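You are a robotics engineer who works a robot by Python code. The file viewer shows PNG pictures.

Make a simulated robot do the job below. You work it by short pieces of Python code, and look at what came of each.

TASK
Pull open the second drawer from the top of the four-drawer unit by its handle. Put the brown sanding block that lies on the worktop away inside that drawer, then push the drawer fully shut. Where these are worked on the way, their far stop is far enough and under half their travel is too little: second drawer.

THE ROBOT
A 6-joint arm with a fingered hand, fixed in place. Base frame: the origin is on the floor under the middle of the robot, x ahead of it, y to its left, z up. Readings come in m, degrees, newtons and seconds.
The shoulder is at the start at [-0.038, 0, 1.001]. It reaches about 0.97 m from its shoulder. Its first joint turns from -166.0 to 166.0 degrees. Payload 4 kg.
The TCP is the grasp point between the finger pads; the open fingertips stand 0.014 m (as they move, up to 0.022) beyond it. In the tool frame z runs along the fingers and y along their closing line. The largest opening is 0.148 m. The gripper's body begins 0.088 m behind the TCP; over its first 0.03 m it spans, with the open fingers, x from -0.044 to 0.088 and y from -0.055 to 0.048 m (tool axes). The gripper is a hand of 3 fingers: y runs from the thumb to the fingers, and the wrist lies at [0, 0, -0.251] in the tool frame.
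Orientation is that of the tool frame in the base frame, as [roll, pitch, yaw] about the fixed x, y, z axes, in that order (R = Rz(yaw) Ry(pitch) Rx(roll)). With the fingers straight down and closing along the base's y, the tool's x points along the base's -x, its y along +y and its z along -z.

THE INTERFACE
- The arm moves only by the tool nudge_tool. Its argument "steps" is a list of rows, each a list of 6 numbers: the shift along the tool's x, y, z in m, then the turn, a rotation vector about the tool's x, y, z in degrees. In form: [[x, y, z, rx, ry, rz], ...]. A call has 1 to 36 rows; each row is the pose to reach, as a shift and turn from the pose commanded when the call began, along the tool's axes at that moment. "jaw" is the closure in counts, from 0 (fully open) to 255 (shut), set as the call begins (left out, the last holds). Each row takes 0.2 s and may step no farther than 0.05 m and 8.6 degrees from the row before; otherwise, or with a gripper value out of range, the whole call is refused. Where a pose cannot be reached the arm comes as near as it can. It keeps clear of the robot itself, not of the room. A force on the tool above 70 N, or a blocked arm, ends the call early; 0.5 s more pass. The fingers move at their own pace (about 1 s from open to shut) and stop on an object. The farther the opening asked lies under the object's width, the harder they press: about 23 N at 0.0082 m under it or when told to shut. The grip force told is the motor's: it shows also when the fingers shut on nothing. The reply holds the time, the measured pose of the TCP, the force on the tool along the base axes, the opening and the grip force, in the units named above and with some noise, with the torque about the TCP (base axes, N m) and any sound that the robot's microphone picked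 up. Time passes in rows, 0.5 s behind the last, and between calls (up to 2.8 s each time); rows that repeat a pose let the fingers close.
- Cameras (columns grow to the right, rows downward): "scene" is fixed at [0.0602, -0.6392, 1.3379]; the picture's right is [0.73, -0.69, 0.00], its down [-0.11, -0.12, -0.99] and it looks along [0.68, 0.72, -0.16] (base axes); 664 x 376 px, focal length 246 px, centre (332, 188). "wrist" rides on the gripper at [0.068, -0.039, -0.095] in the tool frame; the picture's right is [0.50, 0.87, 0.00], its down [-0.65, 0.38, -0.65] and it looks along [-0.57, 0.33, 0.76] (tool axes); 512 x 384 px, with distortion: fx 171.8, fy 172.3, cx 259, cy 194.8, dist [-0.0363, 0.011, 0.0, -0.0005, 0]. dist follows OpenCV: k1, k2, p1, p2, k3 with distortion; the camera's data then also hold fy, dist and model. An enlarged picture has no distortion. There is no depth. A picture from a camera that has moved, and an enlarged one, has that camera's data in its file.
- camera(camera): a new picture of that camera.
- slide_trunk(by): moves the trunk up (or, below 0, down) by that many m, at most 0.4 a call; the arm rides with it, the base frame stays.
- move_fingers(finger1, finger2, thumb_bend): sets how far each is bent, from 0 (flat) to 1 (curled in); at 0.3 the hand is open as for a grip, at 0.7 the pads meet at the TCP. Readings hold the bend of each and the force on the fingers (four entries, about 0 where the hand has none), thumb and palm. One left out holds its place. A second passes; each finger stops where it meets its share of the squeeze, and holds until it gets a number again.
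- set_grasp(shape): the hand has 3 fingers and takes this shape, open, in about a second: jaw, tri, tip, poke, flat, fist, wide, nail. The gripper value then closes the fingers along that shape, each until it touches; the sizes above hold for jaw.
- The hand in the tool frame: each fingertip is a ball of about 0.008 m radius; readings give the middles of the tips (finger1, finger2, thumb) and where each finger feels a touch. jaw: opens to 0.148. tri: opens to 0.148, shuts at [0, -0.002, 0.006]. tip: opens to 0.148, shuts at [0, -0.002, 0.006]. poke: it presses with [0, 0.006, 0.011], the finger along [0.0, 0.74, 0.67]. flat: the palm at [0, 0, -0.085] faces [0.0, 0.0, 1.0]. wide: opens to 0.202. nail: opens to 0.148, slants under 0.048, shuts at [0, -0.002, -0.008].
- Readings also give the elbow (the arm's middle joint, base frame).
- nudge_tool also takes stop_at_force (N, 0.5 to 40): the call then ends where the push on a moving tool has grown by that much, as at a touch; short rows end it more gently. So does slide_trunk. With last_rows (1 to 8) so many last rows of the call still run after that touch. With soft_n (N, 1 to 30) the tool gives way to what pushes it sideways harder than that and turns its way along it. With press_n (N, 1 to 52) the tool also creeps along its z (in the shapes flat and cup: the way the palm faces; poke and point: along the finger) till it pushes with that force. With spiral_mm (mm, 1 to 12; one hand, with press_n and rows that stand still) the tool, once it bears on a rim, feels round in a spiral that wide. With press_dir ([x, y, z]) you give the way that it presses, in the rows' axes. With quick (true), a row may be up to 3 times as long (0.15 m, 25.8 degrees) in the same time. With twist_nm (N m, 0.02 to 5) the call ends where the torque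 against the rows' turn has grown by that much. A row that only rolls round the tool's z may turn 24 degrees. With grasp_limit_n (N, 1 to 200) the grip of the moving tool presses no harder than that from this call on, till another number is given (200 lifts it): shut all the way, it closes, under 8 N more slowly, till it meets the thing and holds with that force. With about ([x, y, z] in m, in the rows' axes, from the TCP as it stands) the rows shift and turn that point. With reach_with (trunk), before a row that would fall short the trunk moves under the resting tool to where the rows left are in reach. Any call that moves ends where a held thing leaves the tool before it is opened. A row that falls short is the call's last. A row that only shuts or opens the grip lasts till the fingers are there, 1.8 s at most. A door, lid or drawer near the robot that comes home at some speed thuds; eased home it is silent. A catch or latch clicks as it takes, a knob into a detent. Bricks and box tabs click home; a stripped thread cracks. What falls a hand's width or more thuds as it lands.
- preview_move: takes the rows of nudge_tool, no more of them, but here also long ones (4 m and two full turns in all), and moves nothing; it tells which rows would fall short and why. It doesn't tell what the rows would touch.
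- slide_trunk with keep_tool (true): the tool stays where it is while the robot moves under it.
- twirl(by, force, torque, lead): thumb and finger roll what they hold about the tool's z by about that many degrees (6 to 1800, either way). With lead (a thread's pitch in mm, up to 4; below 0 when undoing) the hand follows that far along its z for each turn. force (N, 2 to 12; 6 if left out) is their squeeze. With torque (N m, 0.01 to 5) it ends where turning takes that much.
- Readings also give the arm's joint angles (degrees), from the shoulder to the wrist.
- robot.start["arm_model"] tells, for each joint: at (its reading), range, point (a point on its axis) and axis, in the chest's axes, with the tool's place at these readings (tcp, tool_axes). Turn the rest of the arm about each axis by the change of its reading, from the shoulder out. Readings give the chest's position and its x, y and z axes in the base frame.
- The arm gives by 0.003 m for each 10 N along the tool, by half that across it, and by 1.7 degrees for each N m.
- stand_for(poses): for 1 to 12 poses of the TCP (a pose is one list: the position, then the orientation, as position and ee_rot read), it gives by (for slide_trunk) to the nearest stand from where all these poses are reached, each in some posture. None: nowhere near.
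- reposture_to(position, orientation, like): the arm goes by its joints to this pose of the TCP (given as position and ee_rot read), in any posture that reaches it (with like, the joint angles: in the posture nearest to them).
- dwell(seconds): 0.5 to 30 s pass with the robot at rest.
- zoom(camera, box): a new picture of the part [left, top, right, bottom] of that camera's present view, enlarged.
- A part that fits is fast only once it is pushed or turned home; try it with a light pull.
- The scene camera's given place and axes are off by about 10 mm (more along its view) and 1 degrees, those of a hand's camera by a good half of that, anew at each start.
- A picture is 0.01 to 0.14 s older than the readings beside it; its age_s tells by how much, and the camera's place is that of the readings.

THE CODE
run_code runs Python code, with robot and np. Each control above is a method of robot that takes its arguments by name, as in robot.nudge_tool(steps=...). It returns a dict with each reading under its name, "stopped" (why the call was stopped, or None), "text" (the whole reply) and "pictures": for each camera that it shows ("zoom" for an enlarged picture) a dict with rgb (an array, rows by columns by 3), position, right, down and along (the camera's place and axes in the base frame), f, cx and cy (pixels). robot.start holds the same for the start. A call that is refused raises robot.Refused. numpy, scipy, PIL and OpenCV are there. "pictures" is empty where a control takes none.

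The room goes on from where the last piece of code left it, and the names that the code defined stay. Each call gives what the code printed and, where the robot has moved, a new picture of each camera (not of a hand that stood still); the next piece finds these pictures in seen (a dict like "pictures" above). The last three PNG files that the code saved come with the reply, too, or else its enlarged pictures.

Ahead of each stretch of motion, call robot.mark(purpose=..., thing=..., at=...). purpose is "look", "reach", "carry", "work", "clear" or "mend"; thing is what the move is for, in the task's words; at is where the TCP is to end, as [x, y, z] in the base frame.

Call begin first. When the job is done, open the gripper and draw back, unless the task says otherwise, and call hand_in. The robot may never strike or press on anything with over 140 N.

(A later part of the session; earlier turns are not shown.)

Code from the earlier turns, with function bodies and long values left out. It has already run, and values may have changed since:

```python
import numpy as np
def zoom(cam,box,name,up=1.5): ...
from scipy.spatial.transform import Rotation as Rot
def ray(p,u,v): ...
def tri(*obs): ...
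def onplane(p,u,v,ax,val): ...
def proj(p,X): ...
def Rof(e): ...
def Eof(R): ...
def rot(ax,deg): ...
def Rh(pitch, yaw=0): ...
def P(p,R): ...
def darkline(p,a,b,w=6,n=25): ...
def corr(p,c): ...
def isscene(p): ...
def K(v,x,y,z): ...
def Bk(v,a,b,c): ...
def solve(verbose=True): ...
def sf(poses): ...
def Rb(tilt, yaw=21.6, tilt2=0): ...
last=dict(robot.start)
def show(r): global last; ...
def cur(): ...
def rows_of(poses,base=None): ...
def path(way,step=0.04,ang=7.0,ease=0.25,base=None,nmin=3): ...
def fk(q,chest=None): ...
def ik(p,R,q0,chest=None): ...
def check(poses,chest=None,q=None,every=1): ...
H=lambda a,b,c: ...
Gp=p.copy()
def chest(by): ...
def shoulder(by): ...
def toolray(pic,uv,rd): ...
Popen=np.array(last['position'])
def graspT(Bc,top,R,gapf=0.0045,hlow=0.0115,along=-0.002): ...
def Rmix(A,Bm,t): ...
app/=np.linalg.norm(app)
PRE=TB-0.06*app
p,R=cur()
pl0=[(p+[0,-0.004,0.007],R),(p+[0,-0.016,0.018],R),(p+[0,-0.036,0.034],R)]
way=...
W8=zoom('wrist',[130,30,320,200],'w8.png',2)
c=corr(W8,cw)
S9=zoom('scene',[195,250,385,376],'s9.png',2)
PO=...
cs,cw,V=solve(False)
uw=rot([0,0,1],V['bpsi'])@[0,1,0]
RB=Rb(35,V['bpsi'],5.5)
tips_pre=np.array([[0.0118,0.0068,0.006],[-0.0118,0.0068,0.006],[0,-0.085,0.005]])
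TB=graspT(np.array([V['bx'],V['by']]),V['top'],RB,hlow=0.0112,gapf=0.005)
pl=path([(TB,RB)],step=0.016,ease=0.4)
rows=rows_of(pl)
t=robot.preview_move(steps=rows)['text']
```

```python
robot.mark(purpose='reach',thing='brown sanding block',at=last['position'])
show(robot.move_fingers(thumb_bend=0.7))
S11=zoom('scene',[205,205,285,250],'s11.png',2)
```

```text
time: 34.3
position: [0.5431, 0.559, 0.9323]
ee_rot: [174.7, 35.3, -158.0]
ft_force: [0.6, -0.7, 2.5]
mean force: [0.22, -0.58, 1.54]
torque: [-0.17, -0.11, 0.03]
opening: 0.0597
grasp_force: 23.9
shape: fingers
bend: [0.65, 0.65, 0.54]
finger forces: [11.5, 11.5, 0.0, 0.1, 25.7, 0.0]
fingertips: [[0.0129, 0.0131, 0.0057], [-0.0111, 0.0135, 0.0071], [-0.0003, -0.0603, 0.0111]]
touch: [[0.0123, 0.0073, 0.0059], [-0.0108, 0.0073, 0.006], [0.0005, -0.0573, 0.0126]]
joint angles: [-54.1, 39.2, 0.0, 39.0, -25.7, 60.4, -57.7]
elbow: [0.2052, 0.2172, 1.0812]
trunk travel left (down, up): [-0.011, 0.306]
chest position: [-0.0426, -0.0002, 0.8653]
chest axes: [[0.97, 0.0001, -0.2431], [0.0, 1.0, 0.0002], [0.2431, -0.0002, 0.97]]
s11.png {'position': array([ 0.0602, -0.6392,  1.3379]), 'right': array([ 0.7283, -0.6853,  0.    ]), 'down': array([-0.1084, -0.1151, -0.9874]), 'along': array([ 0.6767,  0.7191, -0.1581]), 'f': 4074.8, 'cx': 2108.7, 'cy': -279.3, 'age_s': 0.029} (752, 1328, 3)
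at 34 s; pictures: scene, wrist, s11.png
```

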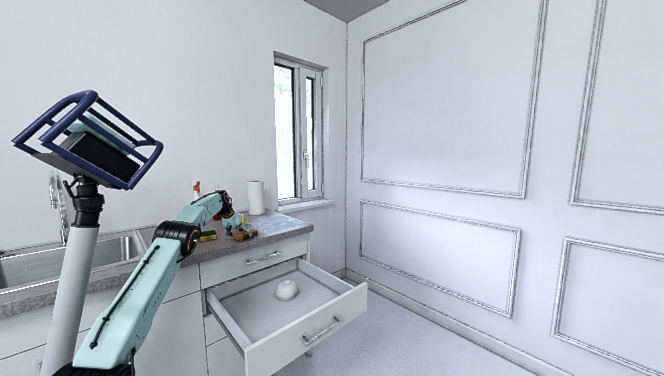

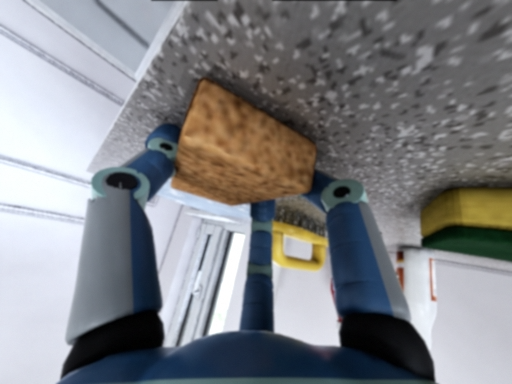

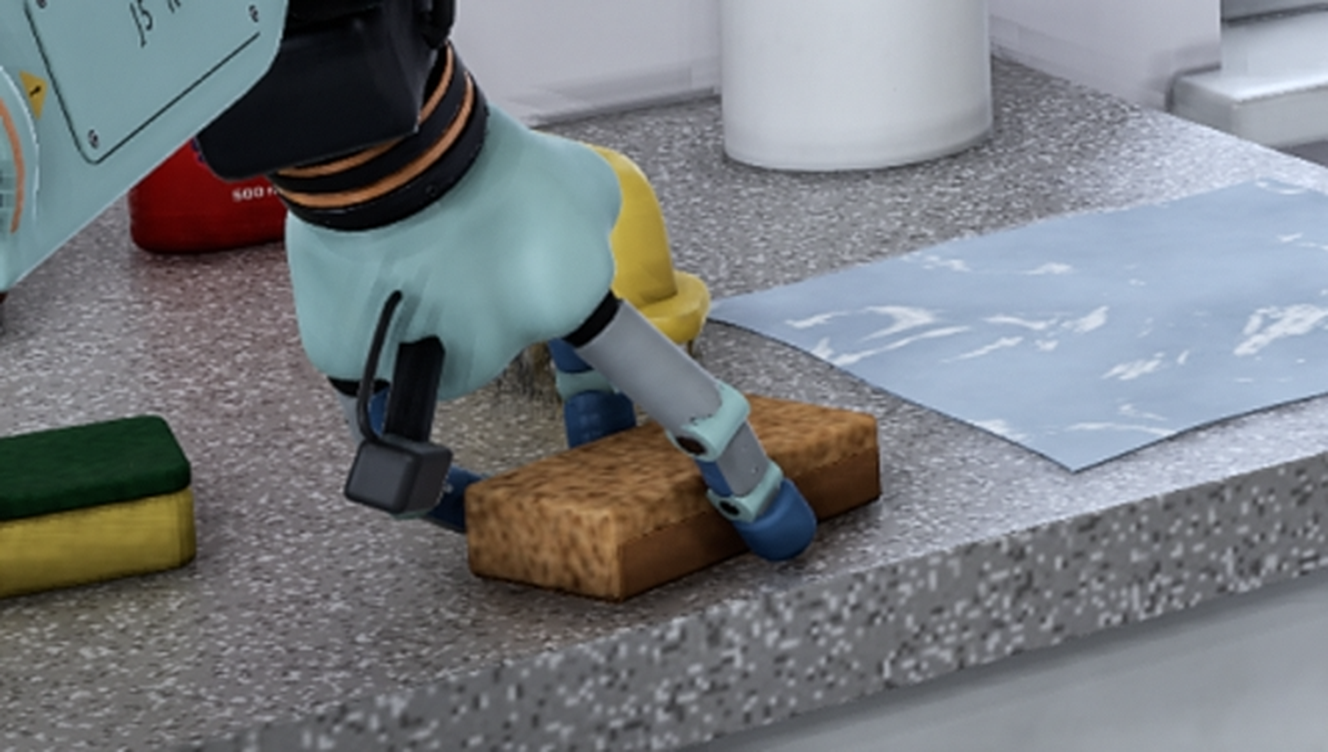

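```python
p,R=cur();Tg,Rg=p.copy(),R.copy()
RP=rot([0,0,1],-V['bpsi'])@RB
PP=np.array([0.575,0.25,0.672])
way=[(p+[-0.008,-0.008,0.035],RB),([0.54,0.45,0.985],Rmix(RB,RP,0.15)),([0.565,0.335,0.93],Rmix(RB,RP,0.5)),([0.575,0.265,0.78],Rmix(RB,RP,0.92)),(PP,RP)]
pl=path(way,step=0.04,ease=0.3)
rows=rows_of(pl)
check(pl)
t=robot.preview_move(steps=rows)['text'];print(len(rows),t)
if t.startswith('every'):
    robot.mark(purpose='carry',thing='brown sanding block',at=[0.575,0.25,0.642])
    show(robot.nudge_tool(steps=rows))
    S12=zoom('scene',[215,265,345,345],'s12.png',2)
```

```text
0 [0.539 0.557 0.95 ] [-55.  40.  35. -25.  64. -59.] 0.0 elbow [0.2  0.22 1.08] wrist [0.41 0.48 1.15]
1 [0.535 0.548 0.97 ] [-55.  38.  35. -25.  66. -59.] 0.0 elbow [0.2  0.21 1.08] wrist [0.41 0.47 1.17]
2 [0.536 0.522 0.978] [-53.  33.  43. -25.  63. -58.] 0.0 elbow [0.19 0.19 1.11] wrist [0.41 0.45 1.18]
3 [0.537 0.491 0.983] [-52.  27.  52. -25.  60. -58.] 0.0 elbow [0.19 0.16 1.13] wrist [0.41 0.42 1.19]
4 [0.54  0.454 0.985] [-49.  22.  60. -25.  57. -57.] 0.0 elbow [0.18 0.13 1.15] wrist [0.41 0.39 1.19]
5 [0.545 0.416 0.979] [-46.  17.  67. -24.  53. -57.] 0.0 elbow [0.17 0.11 1.17] wrist [0.41 0.35 1.18]
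6 [0.554 0.38  0.963] [-43.  14.  73. -24.  49. -56.] 0.0 elbow [0.16 0.09 1.18] wrist [0.42 0.32 1.17]
7 [0.562 0.348 0.942] [-40.  12.  79. -25.  45. -55.] 0.0 elbow [0.16 0.07 1.18] wrist [0.43 0.3  1.15]
8 [0.567 0.321 0.914] [-37.  11.  85. -26.  40. -52.] 0.0 elbow [0.16 0.07 1.19] wrist [0.43 0.27 1.12]
9 [0.571 0.301 0.88 ] [-35.  11.  90. -30.  35. -48.] 0.0 elbow [0.16 0.06 1.18] wrist [0.43 0.26 1.08]
10 [0.573 0.284 0.844] [-33.  12.  94. -34.  31. -42.] 0.0 elbow [0.17 0.06 1.18] wrist [0.43 0.25 1.05]
11 [0.575 0.272 0.807] [-31.  14.  98. -40.  26. -34.] 0.0 elbow [0.18 0.07 1.17] wrist [0.43 0.24 1.01]
12 [0.575 0.263 0.771] [-30.  17. 101. -48.  22. -26.] 0.0 elbow [0.19 0.07 1.17] wrist [0.43 0.24 0.98]
13 [0.575 0.257 0.74 ] [-29.  19. 103. -57.  19. -16.] 0.0 elbow [0.2  0.08 1.16] wrist [0.43 0.23 0.94]
14 [0.575 0.253 0.713] [-29.  21. 104. -66.  17.  -6.] 0.0 elbow [0.21 0.08 1.15] wrist [0.43 0.23 0.92]
15 [0.575 0.251 0.69 ] [-28.  24. 105. -75.  16.   3.] 0.0 elbow [0.22 0.09 1.14] wrist [0.43 0.23 0.89]
16 [0.575 0.25  0.672] [-28.  26. 105. -82.  16.  11.] 0.0 elbow [0.23 0.09 1.13] wrist [0.43 0.23 0.88]
17 every row is in reach
fingertips at the last pose, as now bent (base frame): [[0.565, 0.265, 0.658], [0.586, 0.265, 0.671], [0.583, 0.193, 0.655]]
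time: 38.2
position: [0.5737, 0.2529, 0.6685]
ee_rot: [173.6, 34.7, 179.7]
ft_force: [0.5, -1.5, -0.5]
torque: [0.03, 0.02, -0.04]
opening: 0.0596
grasp_force: 24.0
shape: fingers
bend: [0.64, 0.65, 0.54]
finger forces: [11.0, 12.6, 0.1, 0.0, 23.8, 0.0]
fingertips: [[0.012, 0.0131, 0.007], [-0.0111, 0.0135, 0.0071], [-0.0003, -0.0603, 0.0111]]
touch: [[0.0133, 0.0085, 0.0058], [-0.0106, 0.0083, 0.0061], [0.0001, -0.0548, 0.0102]]
joint angles: [-27.8, 25.7, 0.0, 105.1, -83.1, 14.7, 11.6]
elbow: [0.232, 0.0904, 1.1254]
joints allow a turn about the tool's z of: [160.0, -180.0]
trunk travel left (down, up): [-0.011, 0.306]
chest position: [-0.0425, -0.0, 0.8653]
chest axes: [[0.97, 0.0, -0.2432], [0.0, 1.0, 0.0001], [0.2432, 0.0, 0.97]]
s12.png {'position': array([ 0.0602, -0.6392,  1.3379]), 'right': array([ 0.7283, -0.6853,  0.    ]), 'down': array([-0.1084, -0.1151, -0.9874]), 'along': array([ 0.6767,  0.7191, -0.1581]), 'f': 2307.4, 'cx': 1153.3, 'cy': -723.3, 'age_s': 0.046} (752, 1328, 3)
at 38 s; pictures: scene, wrist, s12.png
```

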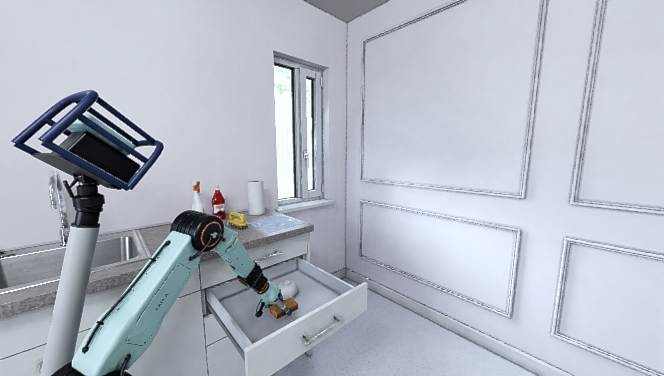

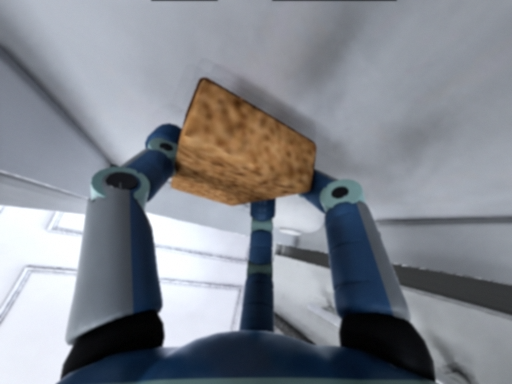

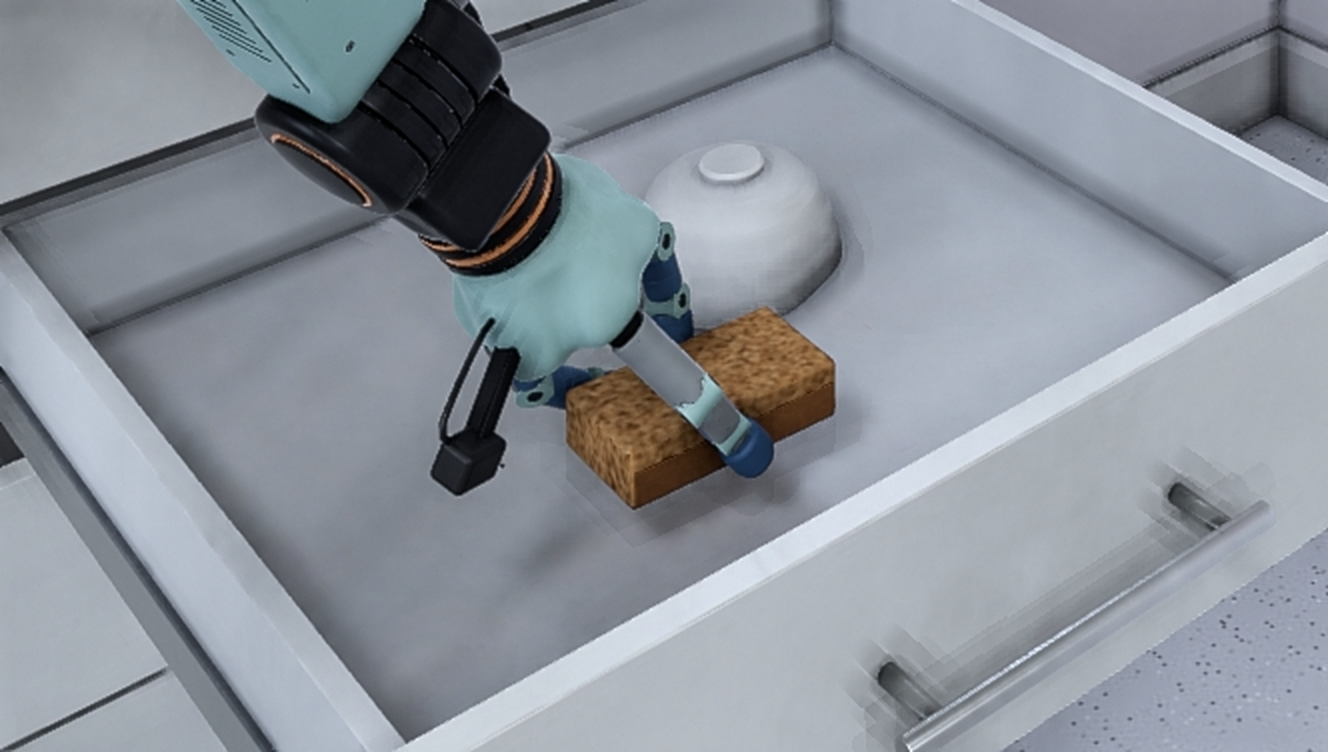

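```python
p,R=cur()
pl=[(p+[0,0,-x],R) for x in np.arange(0.004,0.057,0.004)]
robot.mark(purpose='carry',thing='brown sanding block',at=[0.574,0.253,0.641])
show(robot.nudge_tool(steps=rows_of(pl),stop_at_force=3))
S12=zoom('scene',[235,285,325,335],'s12.png',2)
```

```text
time: 40.5
position: [0.5722, 0.2508, 0.64]
ee_rot: [174.2, 35.0, 180.0]
ft_force: [-0.5, -0.4, 0.8]
torque: [-0.05, 0.0, -0.02]
opening: 0.0595
grasp_force: 25.2
shape: fingers
bend: [0.64, 0.65, 0.54]
finger forces: [11.4, 12.7, 0.1, 0.1, 25.3, 0.1]
fingertips: [[0.012, 0.0131, 0.007], [-0.0111, 0.0135, 0.0071], [-0.0003, -0.0603, 0.0111]]
touch: [[0.0133, 0.0078, 0.0057], [-0.0109, 0.0081, 0.0058], [-0.0002, -0.0557, 0.0119]]
joint angles: [-27.5, 29.1, 0.0, 105.5, -98.2, 15.0, 26.7]
elbow: [0.2492, 0.0969, 1.1117]
joints allow a turn about the tool's z of: [150.0, -200.0]
trunk travel left (down, up): [-0.011, 0.306]
chest position: [-0.0425, -0.0, 0.8653]
chest axes: [[0.97, 0.0, -0.2432], [0.0, 1.0, 0.0], [0.2432, 0.0, 0.97]]
stopped in row 9: the force on the tool changed by as much as was asked; the commanded pose now lies on the row's line, as far along as the tool got
s12.png {'position': array([ 0.0602, -0.6392,  1.3379]), 'right': array([ 0.7283, -0.6853,  0.    ]), 'down': array([-0.1084, -0.1151, -0.9874]), 'along': array([ 0.6767,  0.7191, -0.1581]), 'f': 3622.0, 'cx': 1431.7, 'cy': -1423.7, 'age_s': 0.025} (752, 1328, 3)
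at 41 s; pictures: scene, wrist, s12.png
```

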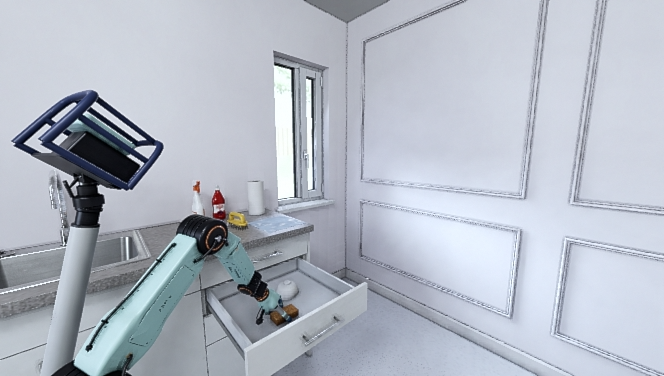

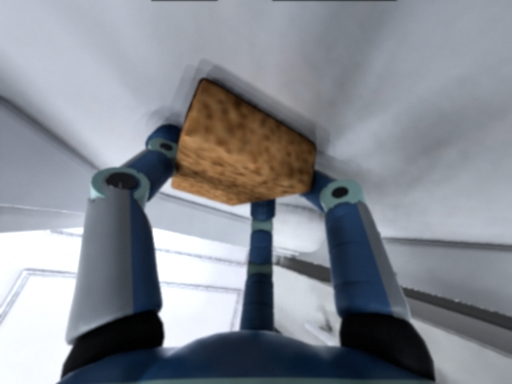

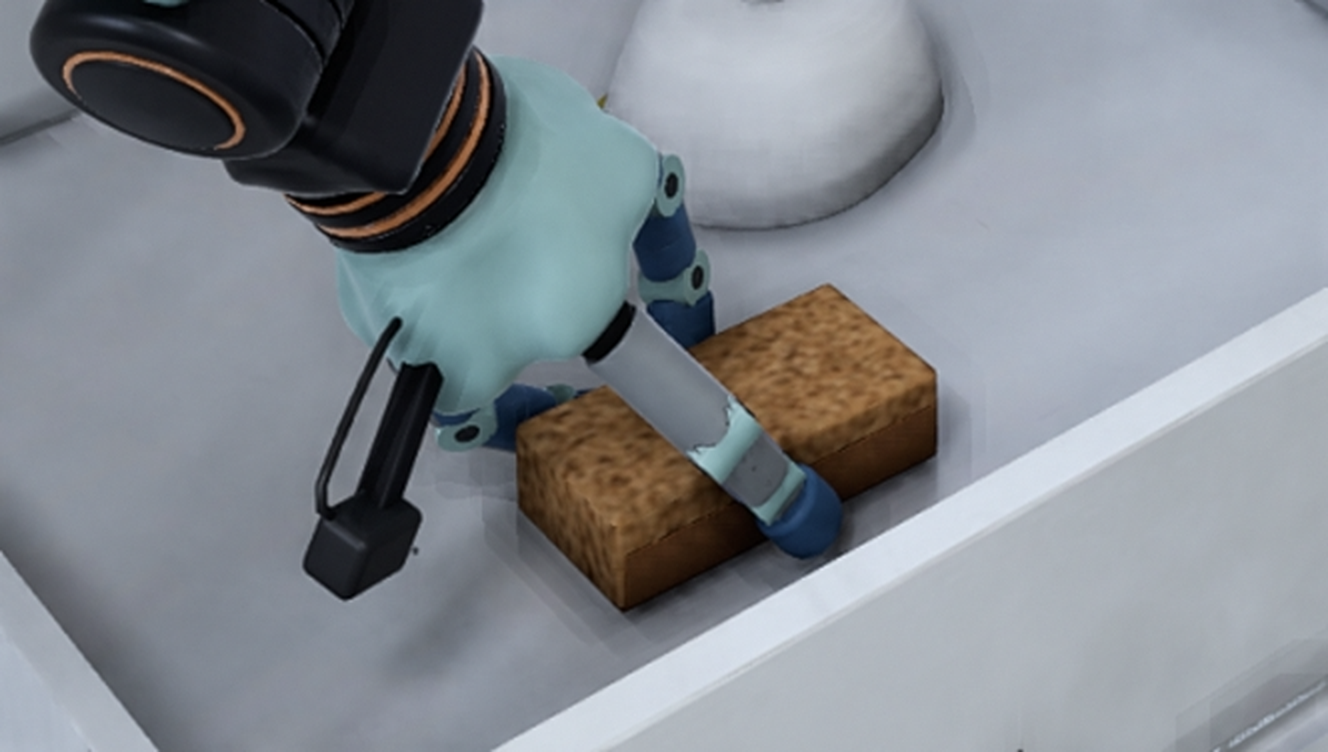

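```python
robot.mark(purpose='clear',thing='brown sanding block',at=[0.568,0.256,0.70])
show(robot.move_fingers(thumb_bend=0.3))
p,R=cur()
RS=Rh(24,8)
yface=V['fy']-(Gp[1]-Popen[1]);print('face',yface)
c=corr(S9,cs);print('bar ends',onplane(c,760,569,2,0.652),onplane(c,988,417,2,0.652),'front corner',onplane(c,405,607,2,0.7225))
way=[(p+[-0.004,0.005,0.05],R),([0.565,0.20,0.785],Rb(22,0,14)),([0.585,0.07,0.825],Rh(52,16)),([0.598,-0.015,0.775],Rh(32,9)),([0.60,-0.012,0.705],RS),([0.60,0.008,0.697],RS)]
pl=path(way,step=0.04,ease=0.2)
q=check(pl)
print(robot.preview_move(steps=rows_of(pl))['text'])
for pp,RR in pl: print(np.round(pp+RR@tips_pre[2],3),np.round(pp+RR@tips_pre[0],3),np.round(pp+RR@[0.088,-0.05,-0.095],3))
check([(np.array([0.6,y,0.697]),RS) for y in (0.1,0.2,0.3,0.4,0.5,0.52)],q=q)
```

```text
time: 41.8
position: [0.5724, 0.2509, 0.64]
ee_rot: [174.0, 35.0, 179.9]
ft_force: [-0.3, -0.1, 0.2]
mean force: [-0.01, -0.13, 0.04]
torque: [0.01, 0.01, -0.01]
opening: 0.0822
grasp_force: 0.0
shape: fingers
bend: [0.67, 0.67, 0.3]
finger forces: [0.0, 0.0, 0.0, 0.0, 0.1, 0.0]
fingertips: [[0.0117, 0.007, 0.0047], [-0.0114, 0.0065, 0.0059], [0.0, -0.0896, 0.0029]]
joint angles: [-27.4, 29.1, 0.0, 105.5, -98.4, 14.9, 26.9]
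elbow: [0.2492, 0.0969, 1.1117]
trunk travel left (down, up): [-0.011, 0.306]
chest position: [-0.0425, -0.0, 0.8653]
chest axes: [[0.97, 0.0, -0.2432], [0.0, 1.0, 0.0], [0.2432, 0.0, 0.97]]
face 0.03770994044354803
bar ends [0.5289 0.0041 0.652 ] [0.7269 0.0049 0.652 ] front corner [0.329  0.0447 0.7225]
0 [0.571 0.255 0.658] [-28.  27. 106. -90.  15.  19.] 0.0 elbow [0.24 0.1  1.12] wrist [0.43 0.23 0.86]
1 [0.569 0.256 0.684] [-29.  24. 106. -79.  16.   8.] 0.0 elbow [0.22 0.09 1.14] wrist [0.43 0.23 0.89]
2 [0.567 0.251 0.716] [-28.  20. 105. -59.  16. -12.] 0.0 elbow [0.21 0.08 1.15] wrist [0.43 0.22 0.92]
3 [0.566 0.233 0.75 ] [-25.  16. 103. -24.  19. -50.] 0.0 elbow [0.19 0.06 1.17] wrist [0.45 0.19 0.97]
4 [0.565 0.208 0.779] [-19.  13.  99.   2.  28. -76.] 0.0 elbow [0.19 0.04 1.17] wrist [0.47 0.15 1.  ]
5 [0.566 0.18  0.796] [-14.  13.  96.  16.  37. -89.] 0.0 elbow [0.19 0.03 1.18] wrist [0.49 0.11 1.02]
6 [0.569 0.158 0.806] [ -9.  13.  93.  23.  43. -94.] 0.0 elbow [0.19 0.02 1.17] wrist [0.5  0.07 1.03]
7 [0.573 0.137 0.814] [ -4.  14.  91.  30.  49. -96.] 0.0 elbow [0.2  0.01 1.17] wrist [0.52 0.04 1.04]
8 [0.577 0.115 0.82 ] [  0.  16.  88.  35.  55. -97.] 0.0 elbow [ 0.21 -0.    1.16] wrist [ 0.53 -0.    1.04]
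9 [0.582 0.088 0.824] [   6.   18.   86.   41.   61. -100.] 0.0 elbow [ 0.22 -0.02  1.16] wrist [ 0.54 -0.05  1.03]
10 [0.588 0.051 0.822] [  12.   22.   83.   49.   68. -109.] 0.0 elbow [ 0.23 -0.04  1.14] wrist [ 0.55 -0.11  1.01]
11 [0.592 0.017 0.809] [  17.   27.   80.   54.   75. -117.] 0.0 elbow [ 0.25 -0.06  1.12] wrist [ 0.55 -0.16  0.98]
12 [ 0.596 -0.008  0.79 ] [  21.   33.   76.   59.   82. -123.] 0.0 elbow [ 0.27 -0.09  1.09] wrist [ 0.56 -0.21  0.94]
13 [ 0.599 -0.015  0.76 ] [  23.   40.   73.   63.   86. -129.] 0.0 elbow [ 0.29 -0.1   1.05] wrist [ 0.57 -0.23  0.88]
14 [ 0.6   -0.014  0.727] [  23.   45.   72.   66.   87. -133.] 0.0 elbow [ 0.3  -0.11  1.03] wrist [ 0.57 -0.24  0.84]
15 [ 0.6   -0.01   0.703] [  22.   48.   71.   67.   87. -135.] 0.0 elbow [ 0.31 -0.11  1.01] wrist [ 0.57 -0.24  0.8 ]
16 [0.6   0.008 0.697] [  21.   47.   73.   68.   85. -136.] 0.0 elbow [ 0.31 -0.11  1.01] wrist [ 0.57 -0.22  0.8 ]
every row is in reach
fingertips at the last pose, as now bent (base frame): [[0.591, 0.018, 0.7], [0.612, 0.015, 0.699], [0.596, -0.023, 0.614]]
[0.579 0.17  0.647] [0.564 0.262 0.647] [0.447 0.195 0.681]
[0.577 0.172 0.673] [0.562 0.263 0.673] [0.445 0.196 0.707]
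[0.575 0.167 0.704] [0.56  0.258 0.705] [0.445 0.19  0.741]
[0.575 0.15  0.734] [0.558 0.24  0.74 ] [0.447 0.168 0.782]
[0.575 0.126 0.757] [0.556 0.216 0.77 ] [0.452 0.138 0.819]
[0.573 0.1   0.767] [0.556 0.189 0.789] [0.456 0.107 0.84 ]
[0.57  0.081 0.771] [0.559 0.168 0.8  ] [0.459 0.087 0.852]
[0.567 0.063 0.772] [0.563 0.148 0.809] [0.462 0.069 0.862]
[0.564 0.045 0.773] [0.568 0.127 0.817] [0.465 0.048 0.869]
[0.564 0.023 0.771] [0.573 0.099 0.823] [0.47  0.02  0.872]
[ 0.572 -0.008  0.762] [0.579 0.062 0.822] [ 0.477 -0.024  0.861]
[ 0.58  -0.035  0.743] [0.583 0.029 0.81 ] [ 0.484 -0.065  0.837]
[ 0.588 -0.053  0.719] [0.586 0.003 0.792] [ 0.491 -0.097  0.806]
[ 0.593 -0.052  0.684] [ 0.588 -0.005  0.763] [ 0.496 -0.108  0.763]
[ 0.595 -0.046  0.649] [ 0.589 -0.004  0.731] [ 0.497 -0.108  0.723]
[ 0.596 -0.04   0.623] [ 0.589 -0.     0.706] [ 0.498 -0.104  0.696]
[ 0.596 -0.022  0.617] [0.589 0.018 0.701] [ 0.498 -0.086  0.69 ]
0 [0.6   0.1   0.697] [  12.   43.   81.   73.   77. -137.] 0.0 elbow [ 0.32 -0.06  1.03] wrist [ 0.57 -0.13  0.8 ]
1 [0.6   0.2   0.697] [   3.   41.   84.   78.   69. -136.] 0.0 elbow [ 0.32 -0.01  1.04] wrist [ 0.57 -0.03  0.8 ]
2 [0.6   0.3   0.697] [  -7.   42.   83.   83.   61. -134.] 0.0 elbow [0.32 0.04 1.04] wrist [0.57 0.07 0.8 ]
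3 [0.6   0.4   0.697] [ -17.   45.   77.   86.   54. -130.] 0.0 elbow [0.32 0.08 1.02] wrist [0.57 0.17 0.8 ]
4 [0.6   0.5   0.697] [ -25.   51.   66.   85.   46. -122.] 0.0 elbow [0.31 0.13 0.99] wrist [0.57 0.27 0.8 ]
5 [0.6   0.52  0.697] [ -27.   52.   63.   85.   45. -120.] 0.0 elbow [0.31 0.14 0.98] wrist [0.57 0.29 0.8 ]
at 42 s; pictures: scene, wrist
```

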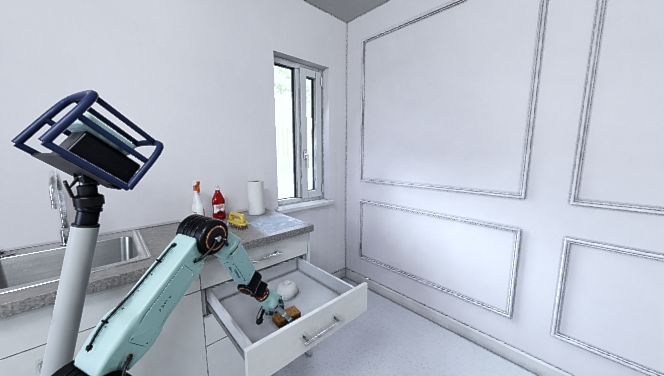

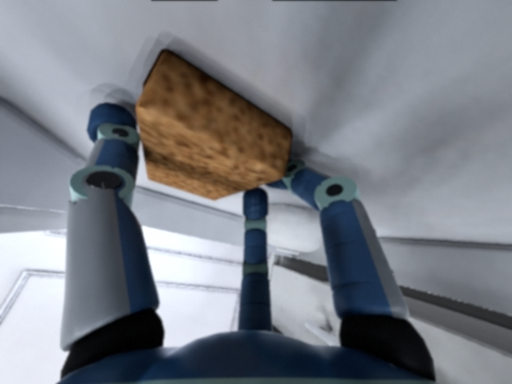

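```python
p,R=cur()
way=[(p+[-0.004,0.005,0.04],R),([0.568,0.245,0.74],Rb(25,0,7)),([0.572,0.19,0.795],Rb(21,0,17)),([0.586,0.07,0.83],Rh(52,16)),([0.598,-0.015,0.775],Rh(32,9)),([0.60,-0.014,0.705],RS),([0.60,0.006,0.691],RS)]
fine=path(way,step=0.004,ang=0.7,ease=0.001)
q=np.array(last['joint angles']);Q=[q]
for pp,RR in fine: q,_=ik(pp,RR,q);Q.append(q)
F=[(p,R)]+fine
ds=[max(np.linalg.norm(b[0]-a[0])/0.04,np.degrees(Rot.from_matrix(a[1].T@b[1]).magnitude())/7.0,abs(qb-qa).max()/16) for a,b,qa,qb in zip(F,F[1:],Q,Q[1:])]
s=np.r_[0,np.cumsum(ds)];n=int(np.ceil(s[-1]/0.88));u=(np.arange(n)+.5)/n
vel=np.minimum(1,0.4+0.6*np.minimum(u,1-u)/0.15);ss=np.cumsum(vel)/vel.sum()*s[-1]
pl=[F[int(np.argmin(abs(s-x)))] for x in ss]
check(pl)
rows=rows_of(pl)
t=robot.preview_move(steps=rows)['text'];print(len(rows),t)
if t.startswith('every'):
    robot.mark(purpose='reach',thing='front of the second drawer',at=[0.60,0.006,0.691])
    show(robot.nudge_tool(steps=rows))
    S13=zoom('scene',[195,250,385,376],'s13.png',2)
```

```text
0 [0.57  0.254 0.655] [-28.  27. 106. -91.  15.  20.] 0.0 elbow [0.24 0.1  1.12] wrist [0.43 0.23 0.86]
1 [0.568 0.256 0.683] [-29.  24. 106. -79.  16.   8.] 0.0 elbow [0.23 0.09 1.13] wrist [0.43 0.23 0.89]
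2 [0.568 0.255 0.695] [-29.  23. 105. -68.  16.  -4.] 0.0 elbow [0.22 0.09 1.14] wrist [0.43 0.23 0.9 ]
3 [0.568 0.253 0.706] [-28.  22. 103. -53.  18. -18.] 0.0 elbow [0.22 0.08 1.14] wrist [0.44 0.23 0.92]
4 [0.568 0.25  0.722] [-27.  21. 100. -34.  21. -37.] 0.0 elbow [0.21 0.08 1.15] wrist [0.45 0.22 0.94]
5 [0.568 0.244 0.743] [-26.  19.  97. -21.  27. -51.] 0.0 elbow [0.21 0.07 1.15] wrist [0.46 0.21 0.97]
6 [0.569 0.225 0.769] [-22.  16.  97.  -6.  29. -67.] 0.0 elbow [0.2  0.05 1.17] wrist [0.47 0.18 1.  ]
7 [0.571 0.204 0.787] [-18.  14.  97.   7.  31. -82.] 0.0 elbow [0.19 0.04 1.17] wrist [0.48 0.14 1.01]
8 [0.573 0.177 0.801] [-12.  13.  95.  20.  37. -96.] 0.0 elbow [0.19 0.02 1.17] wrist [0.49 0.1  1.02]
9 [0.576 0.152 0.812] [  -7.   13.   93.   28.   44. -100.] 0.0 elbow [0.19 0.01 1.17] wrist [0.51 0.06 1.03]
10 [0.578 0.132 0.819] [  -3.   15.   90.   33.   51. -100.] 0.0 elbow [0.2  0.01 1.17] wrist [0.52 0.02 1.04]
11 [0.58  0.113 0.825] [  1.  16.  88.  36.  56. -99.] 0.0 elbow [ 0.21 -0.    1.16] wrist [ 0.53 -0.01  1.04]
12 [0.584 0.087 0.829] [   6.   18.   85.   42.   62. -100.] 0.0 elbow [ 0.22 -0.02  1.16] wrist [ 0.54 -0.05  1.03]
13 [0.589 0.048 0.826] [  13.   22.   82.   49.   69. -108.] 0.0 elbow [ 0.23 -0.04  1.14] wrist [ 0.55 -0.11  1.01]
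14 [0.593 0.018 0.813] [  17.   27.   80.   54.   75. -116.] 0.0 elbow [ 0.25 -0.06  1.12] wrist [ 0.55 -0.16  0.98]
15 [ 0.596 -0.008  0.792] [  21.   33.   76.   59.   82. -123.] 0.0 elbow [ 0.27 -0.09  1.09] wrist [ 0.56 -0.21  0.94]
16 [ 0.599 -0.015  0.759] [  23.   40.   73.   63.   86. -129.] 0.0 elbow [ 0.29 -0.1   1.05] wrist [ 0.57 -0.23  0.88]
17 [ 0.6   -0.015  0.727] [  23.   45.   72.   66.   87. -133.] 0.0 elbow [ 0.3  -0.11  1.02] wrist [ 0.57 -0.24  0.84]
18 [ 0.6   -0.011  0.7  ] [  22.   48.   71.   67.   87. -135.] 0.0 elbow [ 0.31 -0.12  1.  ] wrist [ 0.57 -0.24  0.8 ]
19 [0.6   0.006 0.691] [  21.   48.   73.   68.   85. -136.] 0.0 elbow [ 0.32 -0.11  1.  ] wrist [ 0.57 -0.22  0.79]
20 every row is in reach
fingertips at the last pose, as now bent (base frame): [[0.591, 0.016, 0.694], [0.612, 0.013, 0.693], [0.596, -0.025, 0.608]]
time: 46.4
position: [0.6014, 0.0069, 0.6881]
ee_rot: [114.2, 0.2, 171.8]
ft_force: [0.1, -0.5, 0.0]
torque: [0.03, 0.04, -0.01]
opening: 0.0789
grasp_force: 0.0
shape: fingers
bend: [0.67, 0.67, 0.31]
finger forces: [0.0, 0.0, 0.0, 0.0, 0.0, 0.0]
fingertips: [[0.0117, 0.007, 0.0047], [-0.0114, 0.0065, 0.0059], [-0.0003, -0.0864, 0.0047]]
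joint angles: [20.7, 48.2, 0.0, 72.7, 68.3, 84.5, -136.1]
elbow: [0.3174, -0.107, 1.0009]
joints allow a turn about the tool's z of: [300.0, -30.0]
trunk travel left (down, up): [-0.011, 0.306]
chest position: [-0.0424, -0.0001, 0.8654]
chest axes: [[0.9699, -0.0001, -0.2433], [0.0001, 1.0, 0.0001], [0.2433, -0.0001, 0.9699]]
s13.png {'position': array([ 0.0602, -0.6392,  1.3379]), 'right': array([ 0.7283, -0.6853,  0.    ]), 'down': array([-0.1084, -0.1151, -0.9874]), 'along': array([ 0.6767,  0.7191, -0.1581]), 'f': 1465.0, 'cx': 915.1, 'cy': -369.5, 'age_s': 0.027} (752, 1328, 3)
at 46 s; pictures: scene, wrist, s13.png
```

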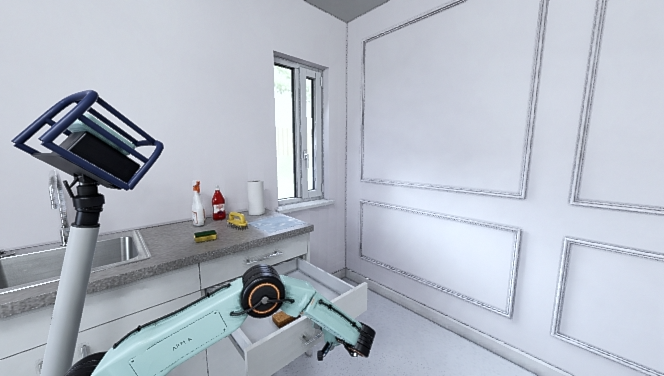

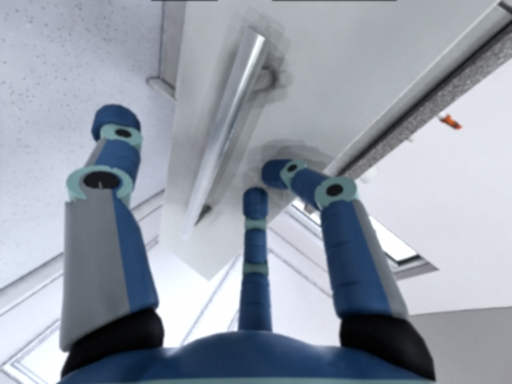

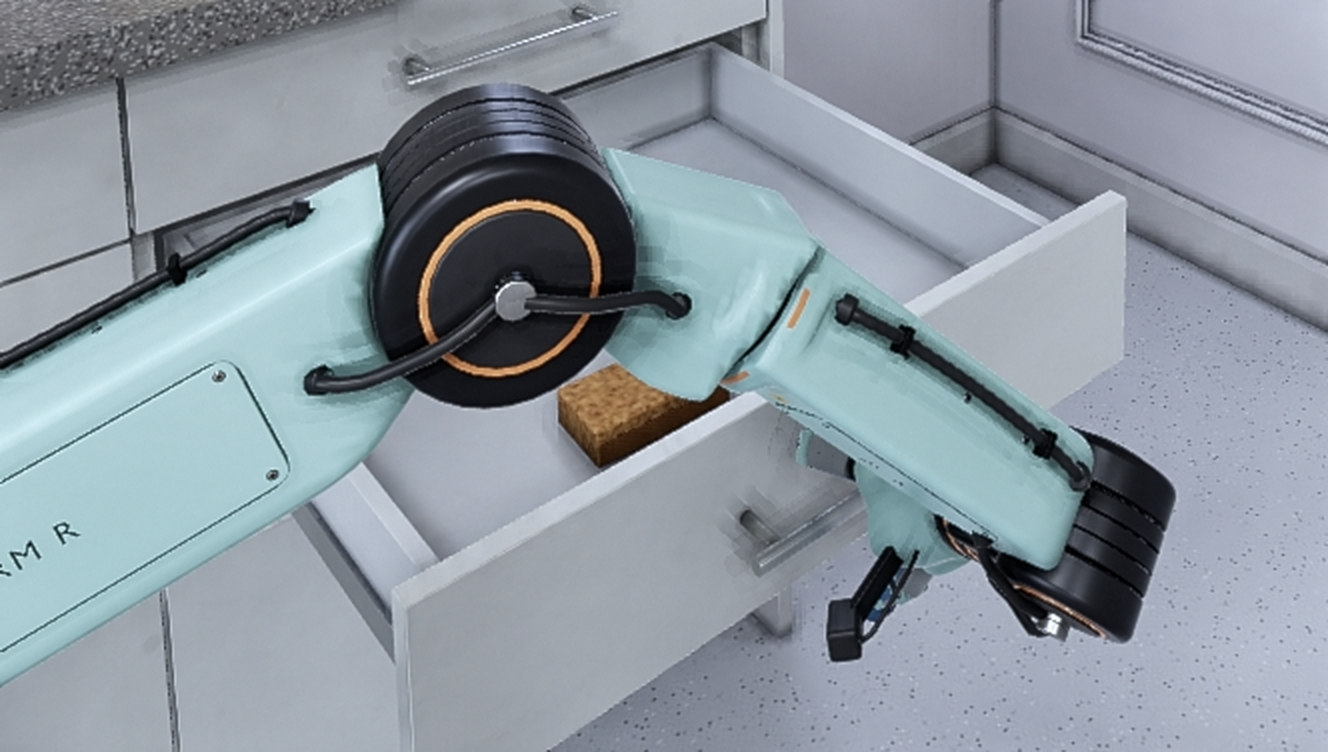

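```python
p,R=cur()
inc=np.array([.007,.007,.007,.010,.014,.018]+[.0225]*15+[.02,.016,.012,.008,.005])
d=np.cumsum(inc);print(len(d),p[1]+d[-1])
pl=[(p+[0,x,0],R) for x in d]
rows=rows_of(pl)
t=robot.preview_move(steps=rows)['text'];print(t)
if t.startswith('every') and p[1]+d[-1]<0.475:
    robot.mark(purpose='work',thing='second drawer',at=[0.601,0.499,0.688])
    show(robot.nudge_tool(steps=rows))
```

```text
26 0.46840000000000015
every row is in reach
fingertips at the last pose, as now bent (base frame): [[0.59, 0.478, 0.696], [0.612, 0.474, 0.695], [0.596, 0.438, 0.611]]
time: 52.1
position: [0.6002, 0.4663, 0.6914]
ee_rot: [114.0, -0.4, 171.6]
ft_force: [-0.5, -3.4, 0.2]
torque: [0.01, 0.01, -0.02]
opening: 0.0736
grasp_force: 1.2
shape: fingers
bend: [0.7, 0.68, 0.31]
finger forces: [1.7, 1.6, 0.1, 0.0, 0.0, 0.0]
fingertips: [[0.0079, 0.0017, 0.0052], [-0.011, 0.0057, 0.0053], [-0.0003, -0.0864, 0.0047]]
touch: [[0.0038, 0.0054, 0.0149], [-0.0069, 0.0083, 0.0149], -]
joint angles: [-22.5, 49.1, 0.0, 70.4, 86.8, 48.6, -125.9]
elbow: [0.3146, 0.1191, 1.001]
joints allow a turn about the tool's z of: [290.0, -40.0]
trunk travel left (down, up): [-0.011, 0.306]
chest position: [-0.0425, -0.0002, 0.8653]
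chest axes: [[0.97, 0.0001, -0.2432], [0.0, 1.0, 0.0003], [0.2432, -0.0003, 0.97]]
at 52 s; pictures: scene, wrist
```

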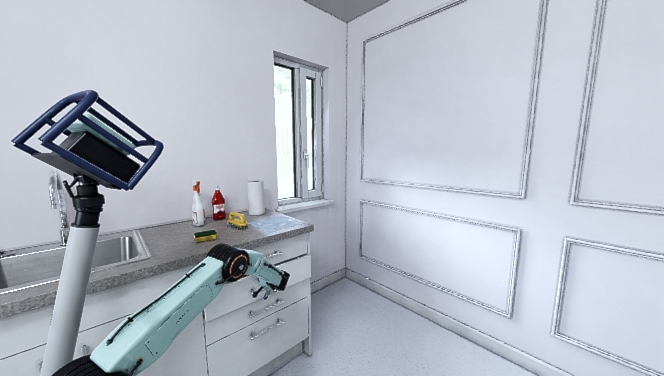

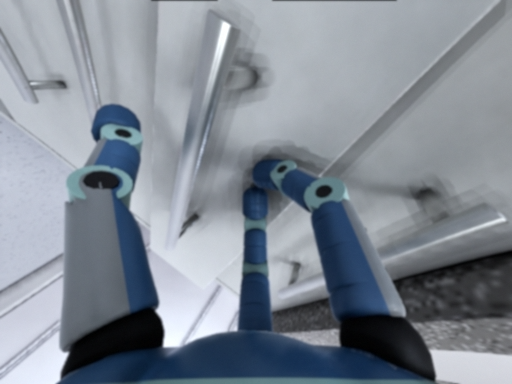

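```python
p,R=cur()
pl=[(p+[0,x,0],R) for x in np.arange(0.004,0.053,0.004)]
robot.mark(purpose='work',thing='second drawer',at=[0.600,0.501,0.691])
show(robot.nudge_tool(steps=rows_of(pl),stop_at_force=9))
p,R=cur()
print([p+R@np.array(t) for t in last['fingertips']])
W9=zoom('wrist',[100,0,512,330],'w9.png',2)
S14=zoom('scene',[195,240,325,340],'s14.png',2)
```

```text
time: 53.4
position: [0.6014, 0.4773, 0.6918]
ee_rot: [114.1, -0.4, 171.7]
ft_force: [0.2, 0.5, 0.6]
torque: [0.03, 0.01, 0.03]
opening: 0.0746
grasp_force: 0.0
shape: fingers
bend: [0.7, 0.67, 0.31]
finger forces: [0.0, 0.1, 0.1, 0.0, 0.1, 0.1]
fingertips: [[0.0093, 0.0034, 0.0055], [-0.0107, 0.0073, 0.0059], [-0.0003, -0.0864, 0.0047]]
joint angles: [-23.4, 49.8, 0.0, 69.0, 86.6, 48.0, -124.9]
elbow: [0.3133, 0.1243, 0.995]
joints allow a turn about the tool's z of: [290.0, -40.0]
trunk travel left (down, up): [-0.011, 0.306]
chest position: [-0.0425, 0.0001, 0.8653]
chest axes: [[0.97, 0.0, -0.2432], [0.0, 1.0, -0.0001], [0.2432, 0.0001, 0.97]]
stopped in row 5: the held thing left the tool; the commanded pose is now the measured one
[array([0.5931, 0.485 , 0.6927]), array([0.6132, 0.484 , 0.696 ]), array([0.5967, 0.4467, 0.611 ])]
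w9.png {'position': array([0.5184, 0.3874, 0.6947]), 'right': array([-0.4397,  0.4196,  0.7941]), 'down': array([ 0.5875, -0.5343,  0.6077]), 'along': array([ 0.6793,  0.7338, -0.0115]), 'f': 389.4, 'cx': 419.7, 'cy': 453.7, 'age_s': 0.04} (768, 1024, 3)
s14.png {'position': array([ 0.0602, -0.6392,  1.3379]), 'right': array([ 0.7283, -0.6853,  0.    ]), 'down': array([-0.1084, -0.1151, -0.9874]), 'along': array([ 0.6767,  0.7191, -0.1581]), 'f': 1846.0, 'cx': 1205.9, 'cy': -390.5, 'age_s': 0.044} (752, 1328, 3)
at 53 s; pictures: scene, wrist, w9.png, s14.png
```

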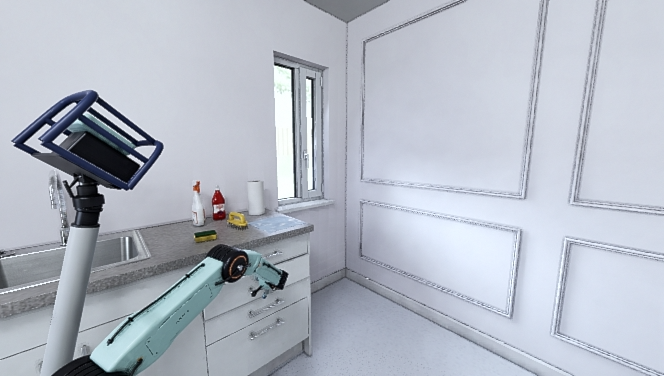

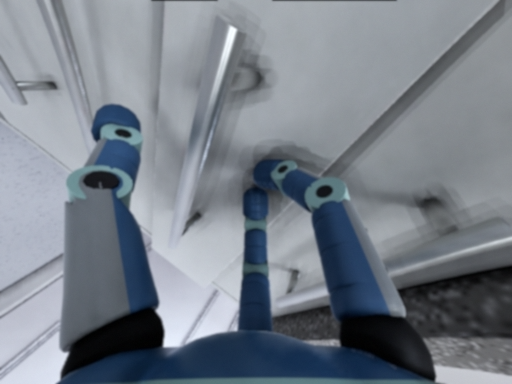

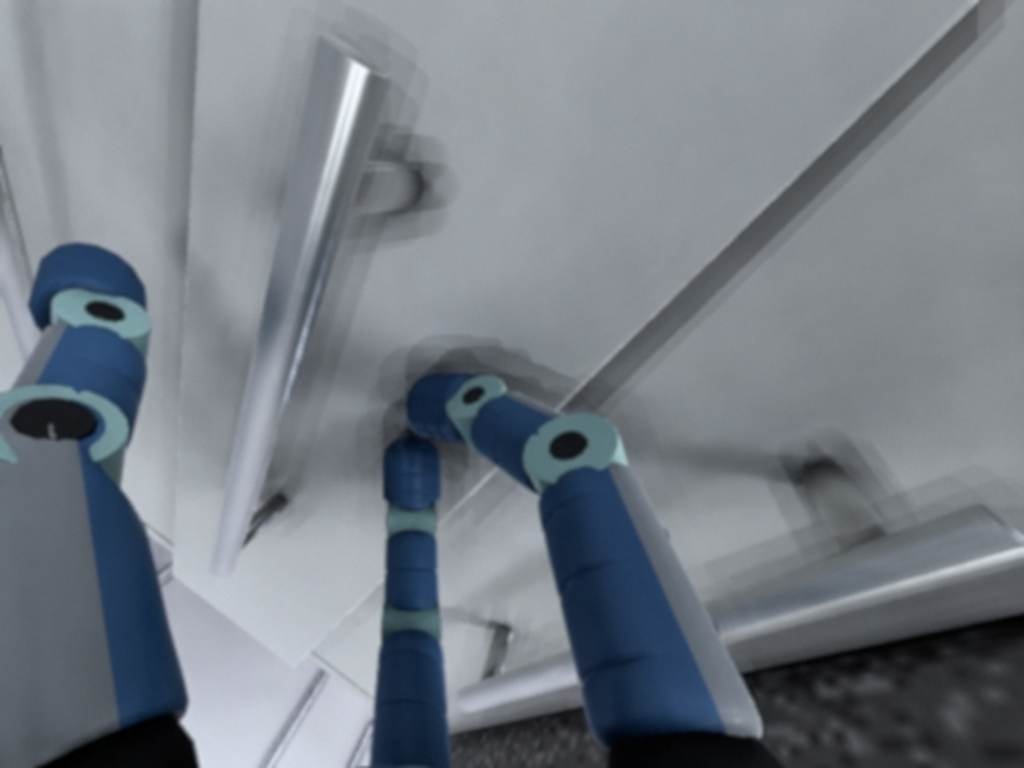

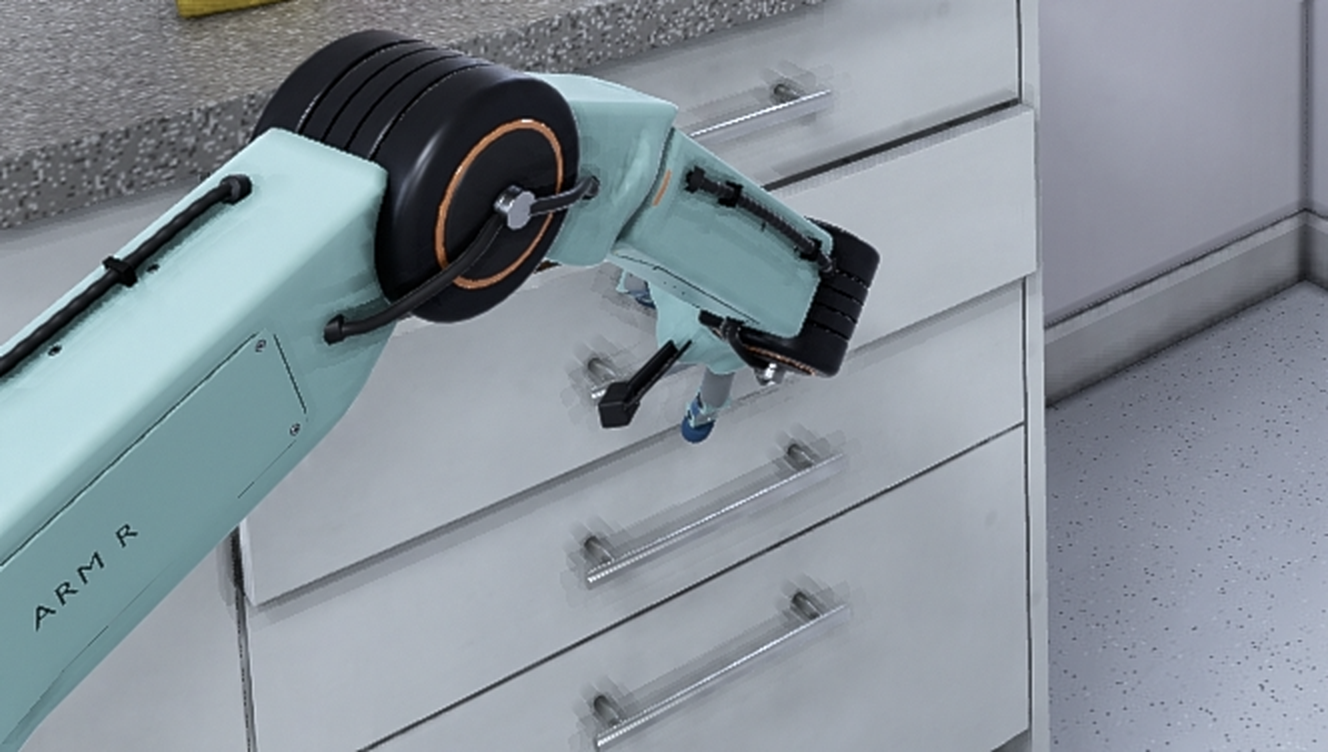

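```python
p,R=cur()
pl=[(p+[0,x,0],R) for x in np.arange(0.004,0.041,0.004)]
robot.mark(purpose='work',thing='second drawer',at=[0.600,0.501,0.691])
show(robot.nudge_tool(steps=rows_of(pl),stop_at_force=12))
p,R=cur()
print([p+R@np.array(t) for t in last['fingertips']])
W9=zoom('wrist',[100,0,512,330],'w9.png',2)
S14=zoom('scene',[195,240,325,340],'s14.png',2)
```

```text
time: 55.8
position: [0.6026, 0.5005, 0.6894]
ee_rot: [114.0, -0.4, 171.6]
ft_force: [-1.8, -11.1, 0.8]
torque: [-0.01, -0.01, -0.01]
opening: 0.0796
grasp_force: 5.4
shape: fingers
bend: [0.68, 0.66, 0.31]
finger forces: [7.8, 3.0, 0.0, 0.0, 0.0, 0.0]
fingertips: [[0.0098, 0.0085, 0.0051], [-0.0108, 0.0089, 0.0069], [-0.0003, -0.0864, 0.0047]]
touch: [[0.0058, 0.0111, 0.0138], [-0.0077, 0.0112, 0.0155], -]
joint angles: [-25.2, 51.7, 0.0, 65.5, 85.7, 46.3, -122.3]
elbow: [0.3156, 0.1363, 0.9858]
joints allow a turn about the tool's z of: [290.0, -50.0]
trunk travel left (down, up): [-0.011, 0.306]
chest position: [-0.0423, -0.0005, 0.8653]
chest axes: [[0.9699, 0.0001, -0.2435], [0.0, 1.0, 0.0005], [0.2435, -0.0005, 0.9699]]
heard: click
stopped in row 9: the force on the tool changed by as much as was asked; the commanded pose now lies on the row's line, as far along as the tool got
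[array([0.5941, 0.51  , 0.6952]), array([0.6148, 0.5087, 0.6946]), array([0.5978, 0.47  , 0.6086])]
w9.png {'position': array([0.5183, 0.4087, 0.6942]), 'right': array([-0.4372,  0.4212,  0.7946]), 'down': array([ 0.588 , -0.5347,  0.607 ]), 'along': array([ 0.6805,  0.7327, -0.0139]), 'f': 389.4, 'cx': 419.7, 'cy': 453.7, 'age_s': 0.033} (768, 1024, 3)
s14.png {'position': array([ 0.0602, -0.6392,  1.3379]), 'right': array([ 0.7283, -0.6853,  0.    ]), 'down': array([-0.1084, -0.1151, -0.9874]), 'along': array([ 0.6767,  0.7191, -0.1581]), 'f': 1846.0, 'cx': 1205.9, 'cy': -390.5, 'age_s': 0.038} (752, 1328, 3)
at 56 s; pictures: scene, wrist, w9.png, s14.png
```

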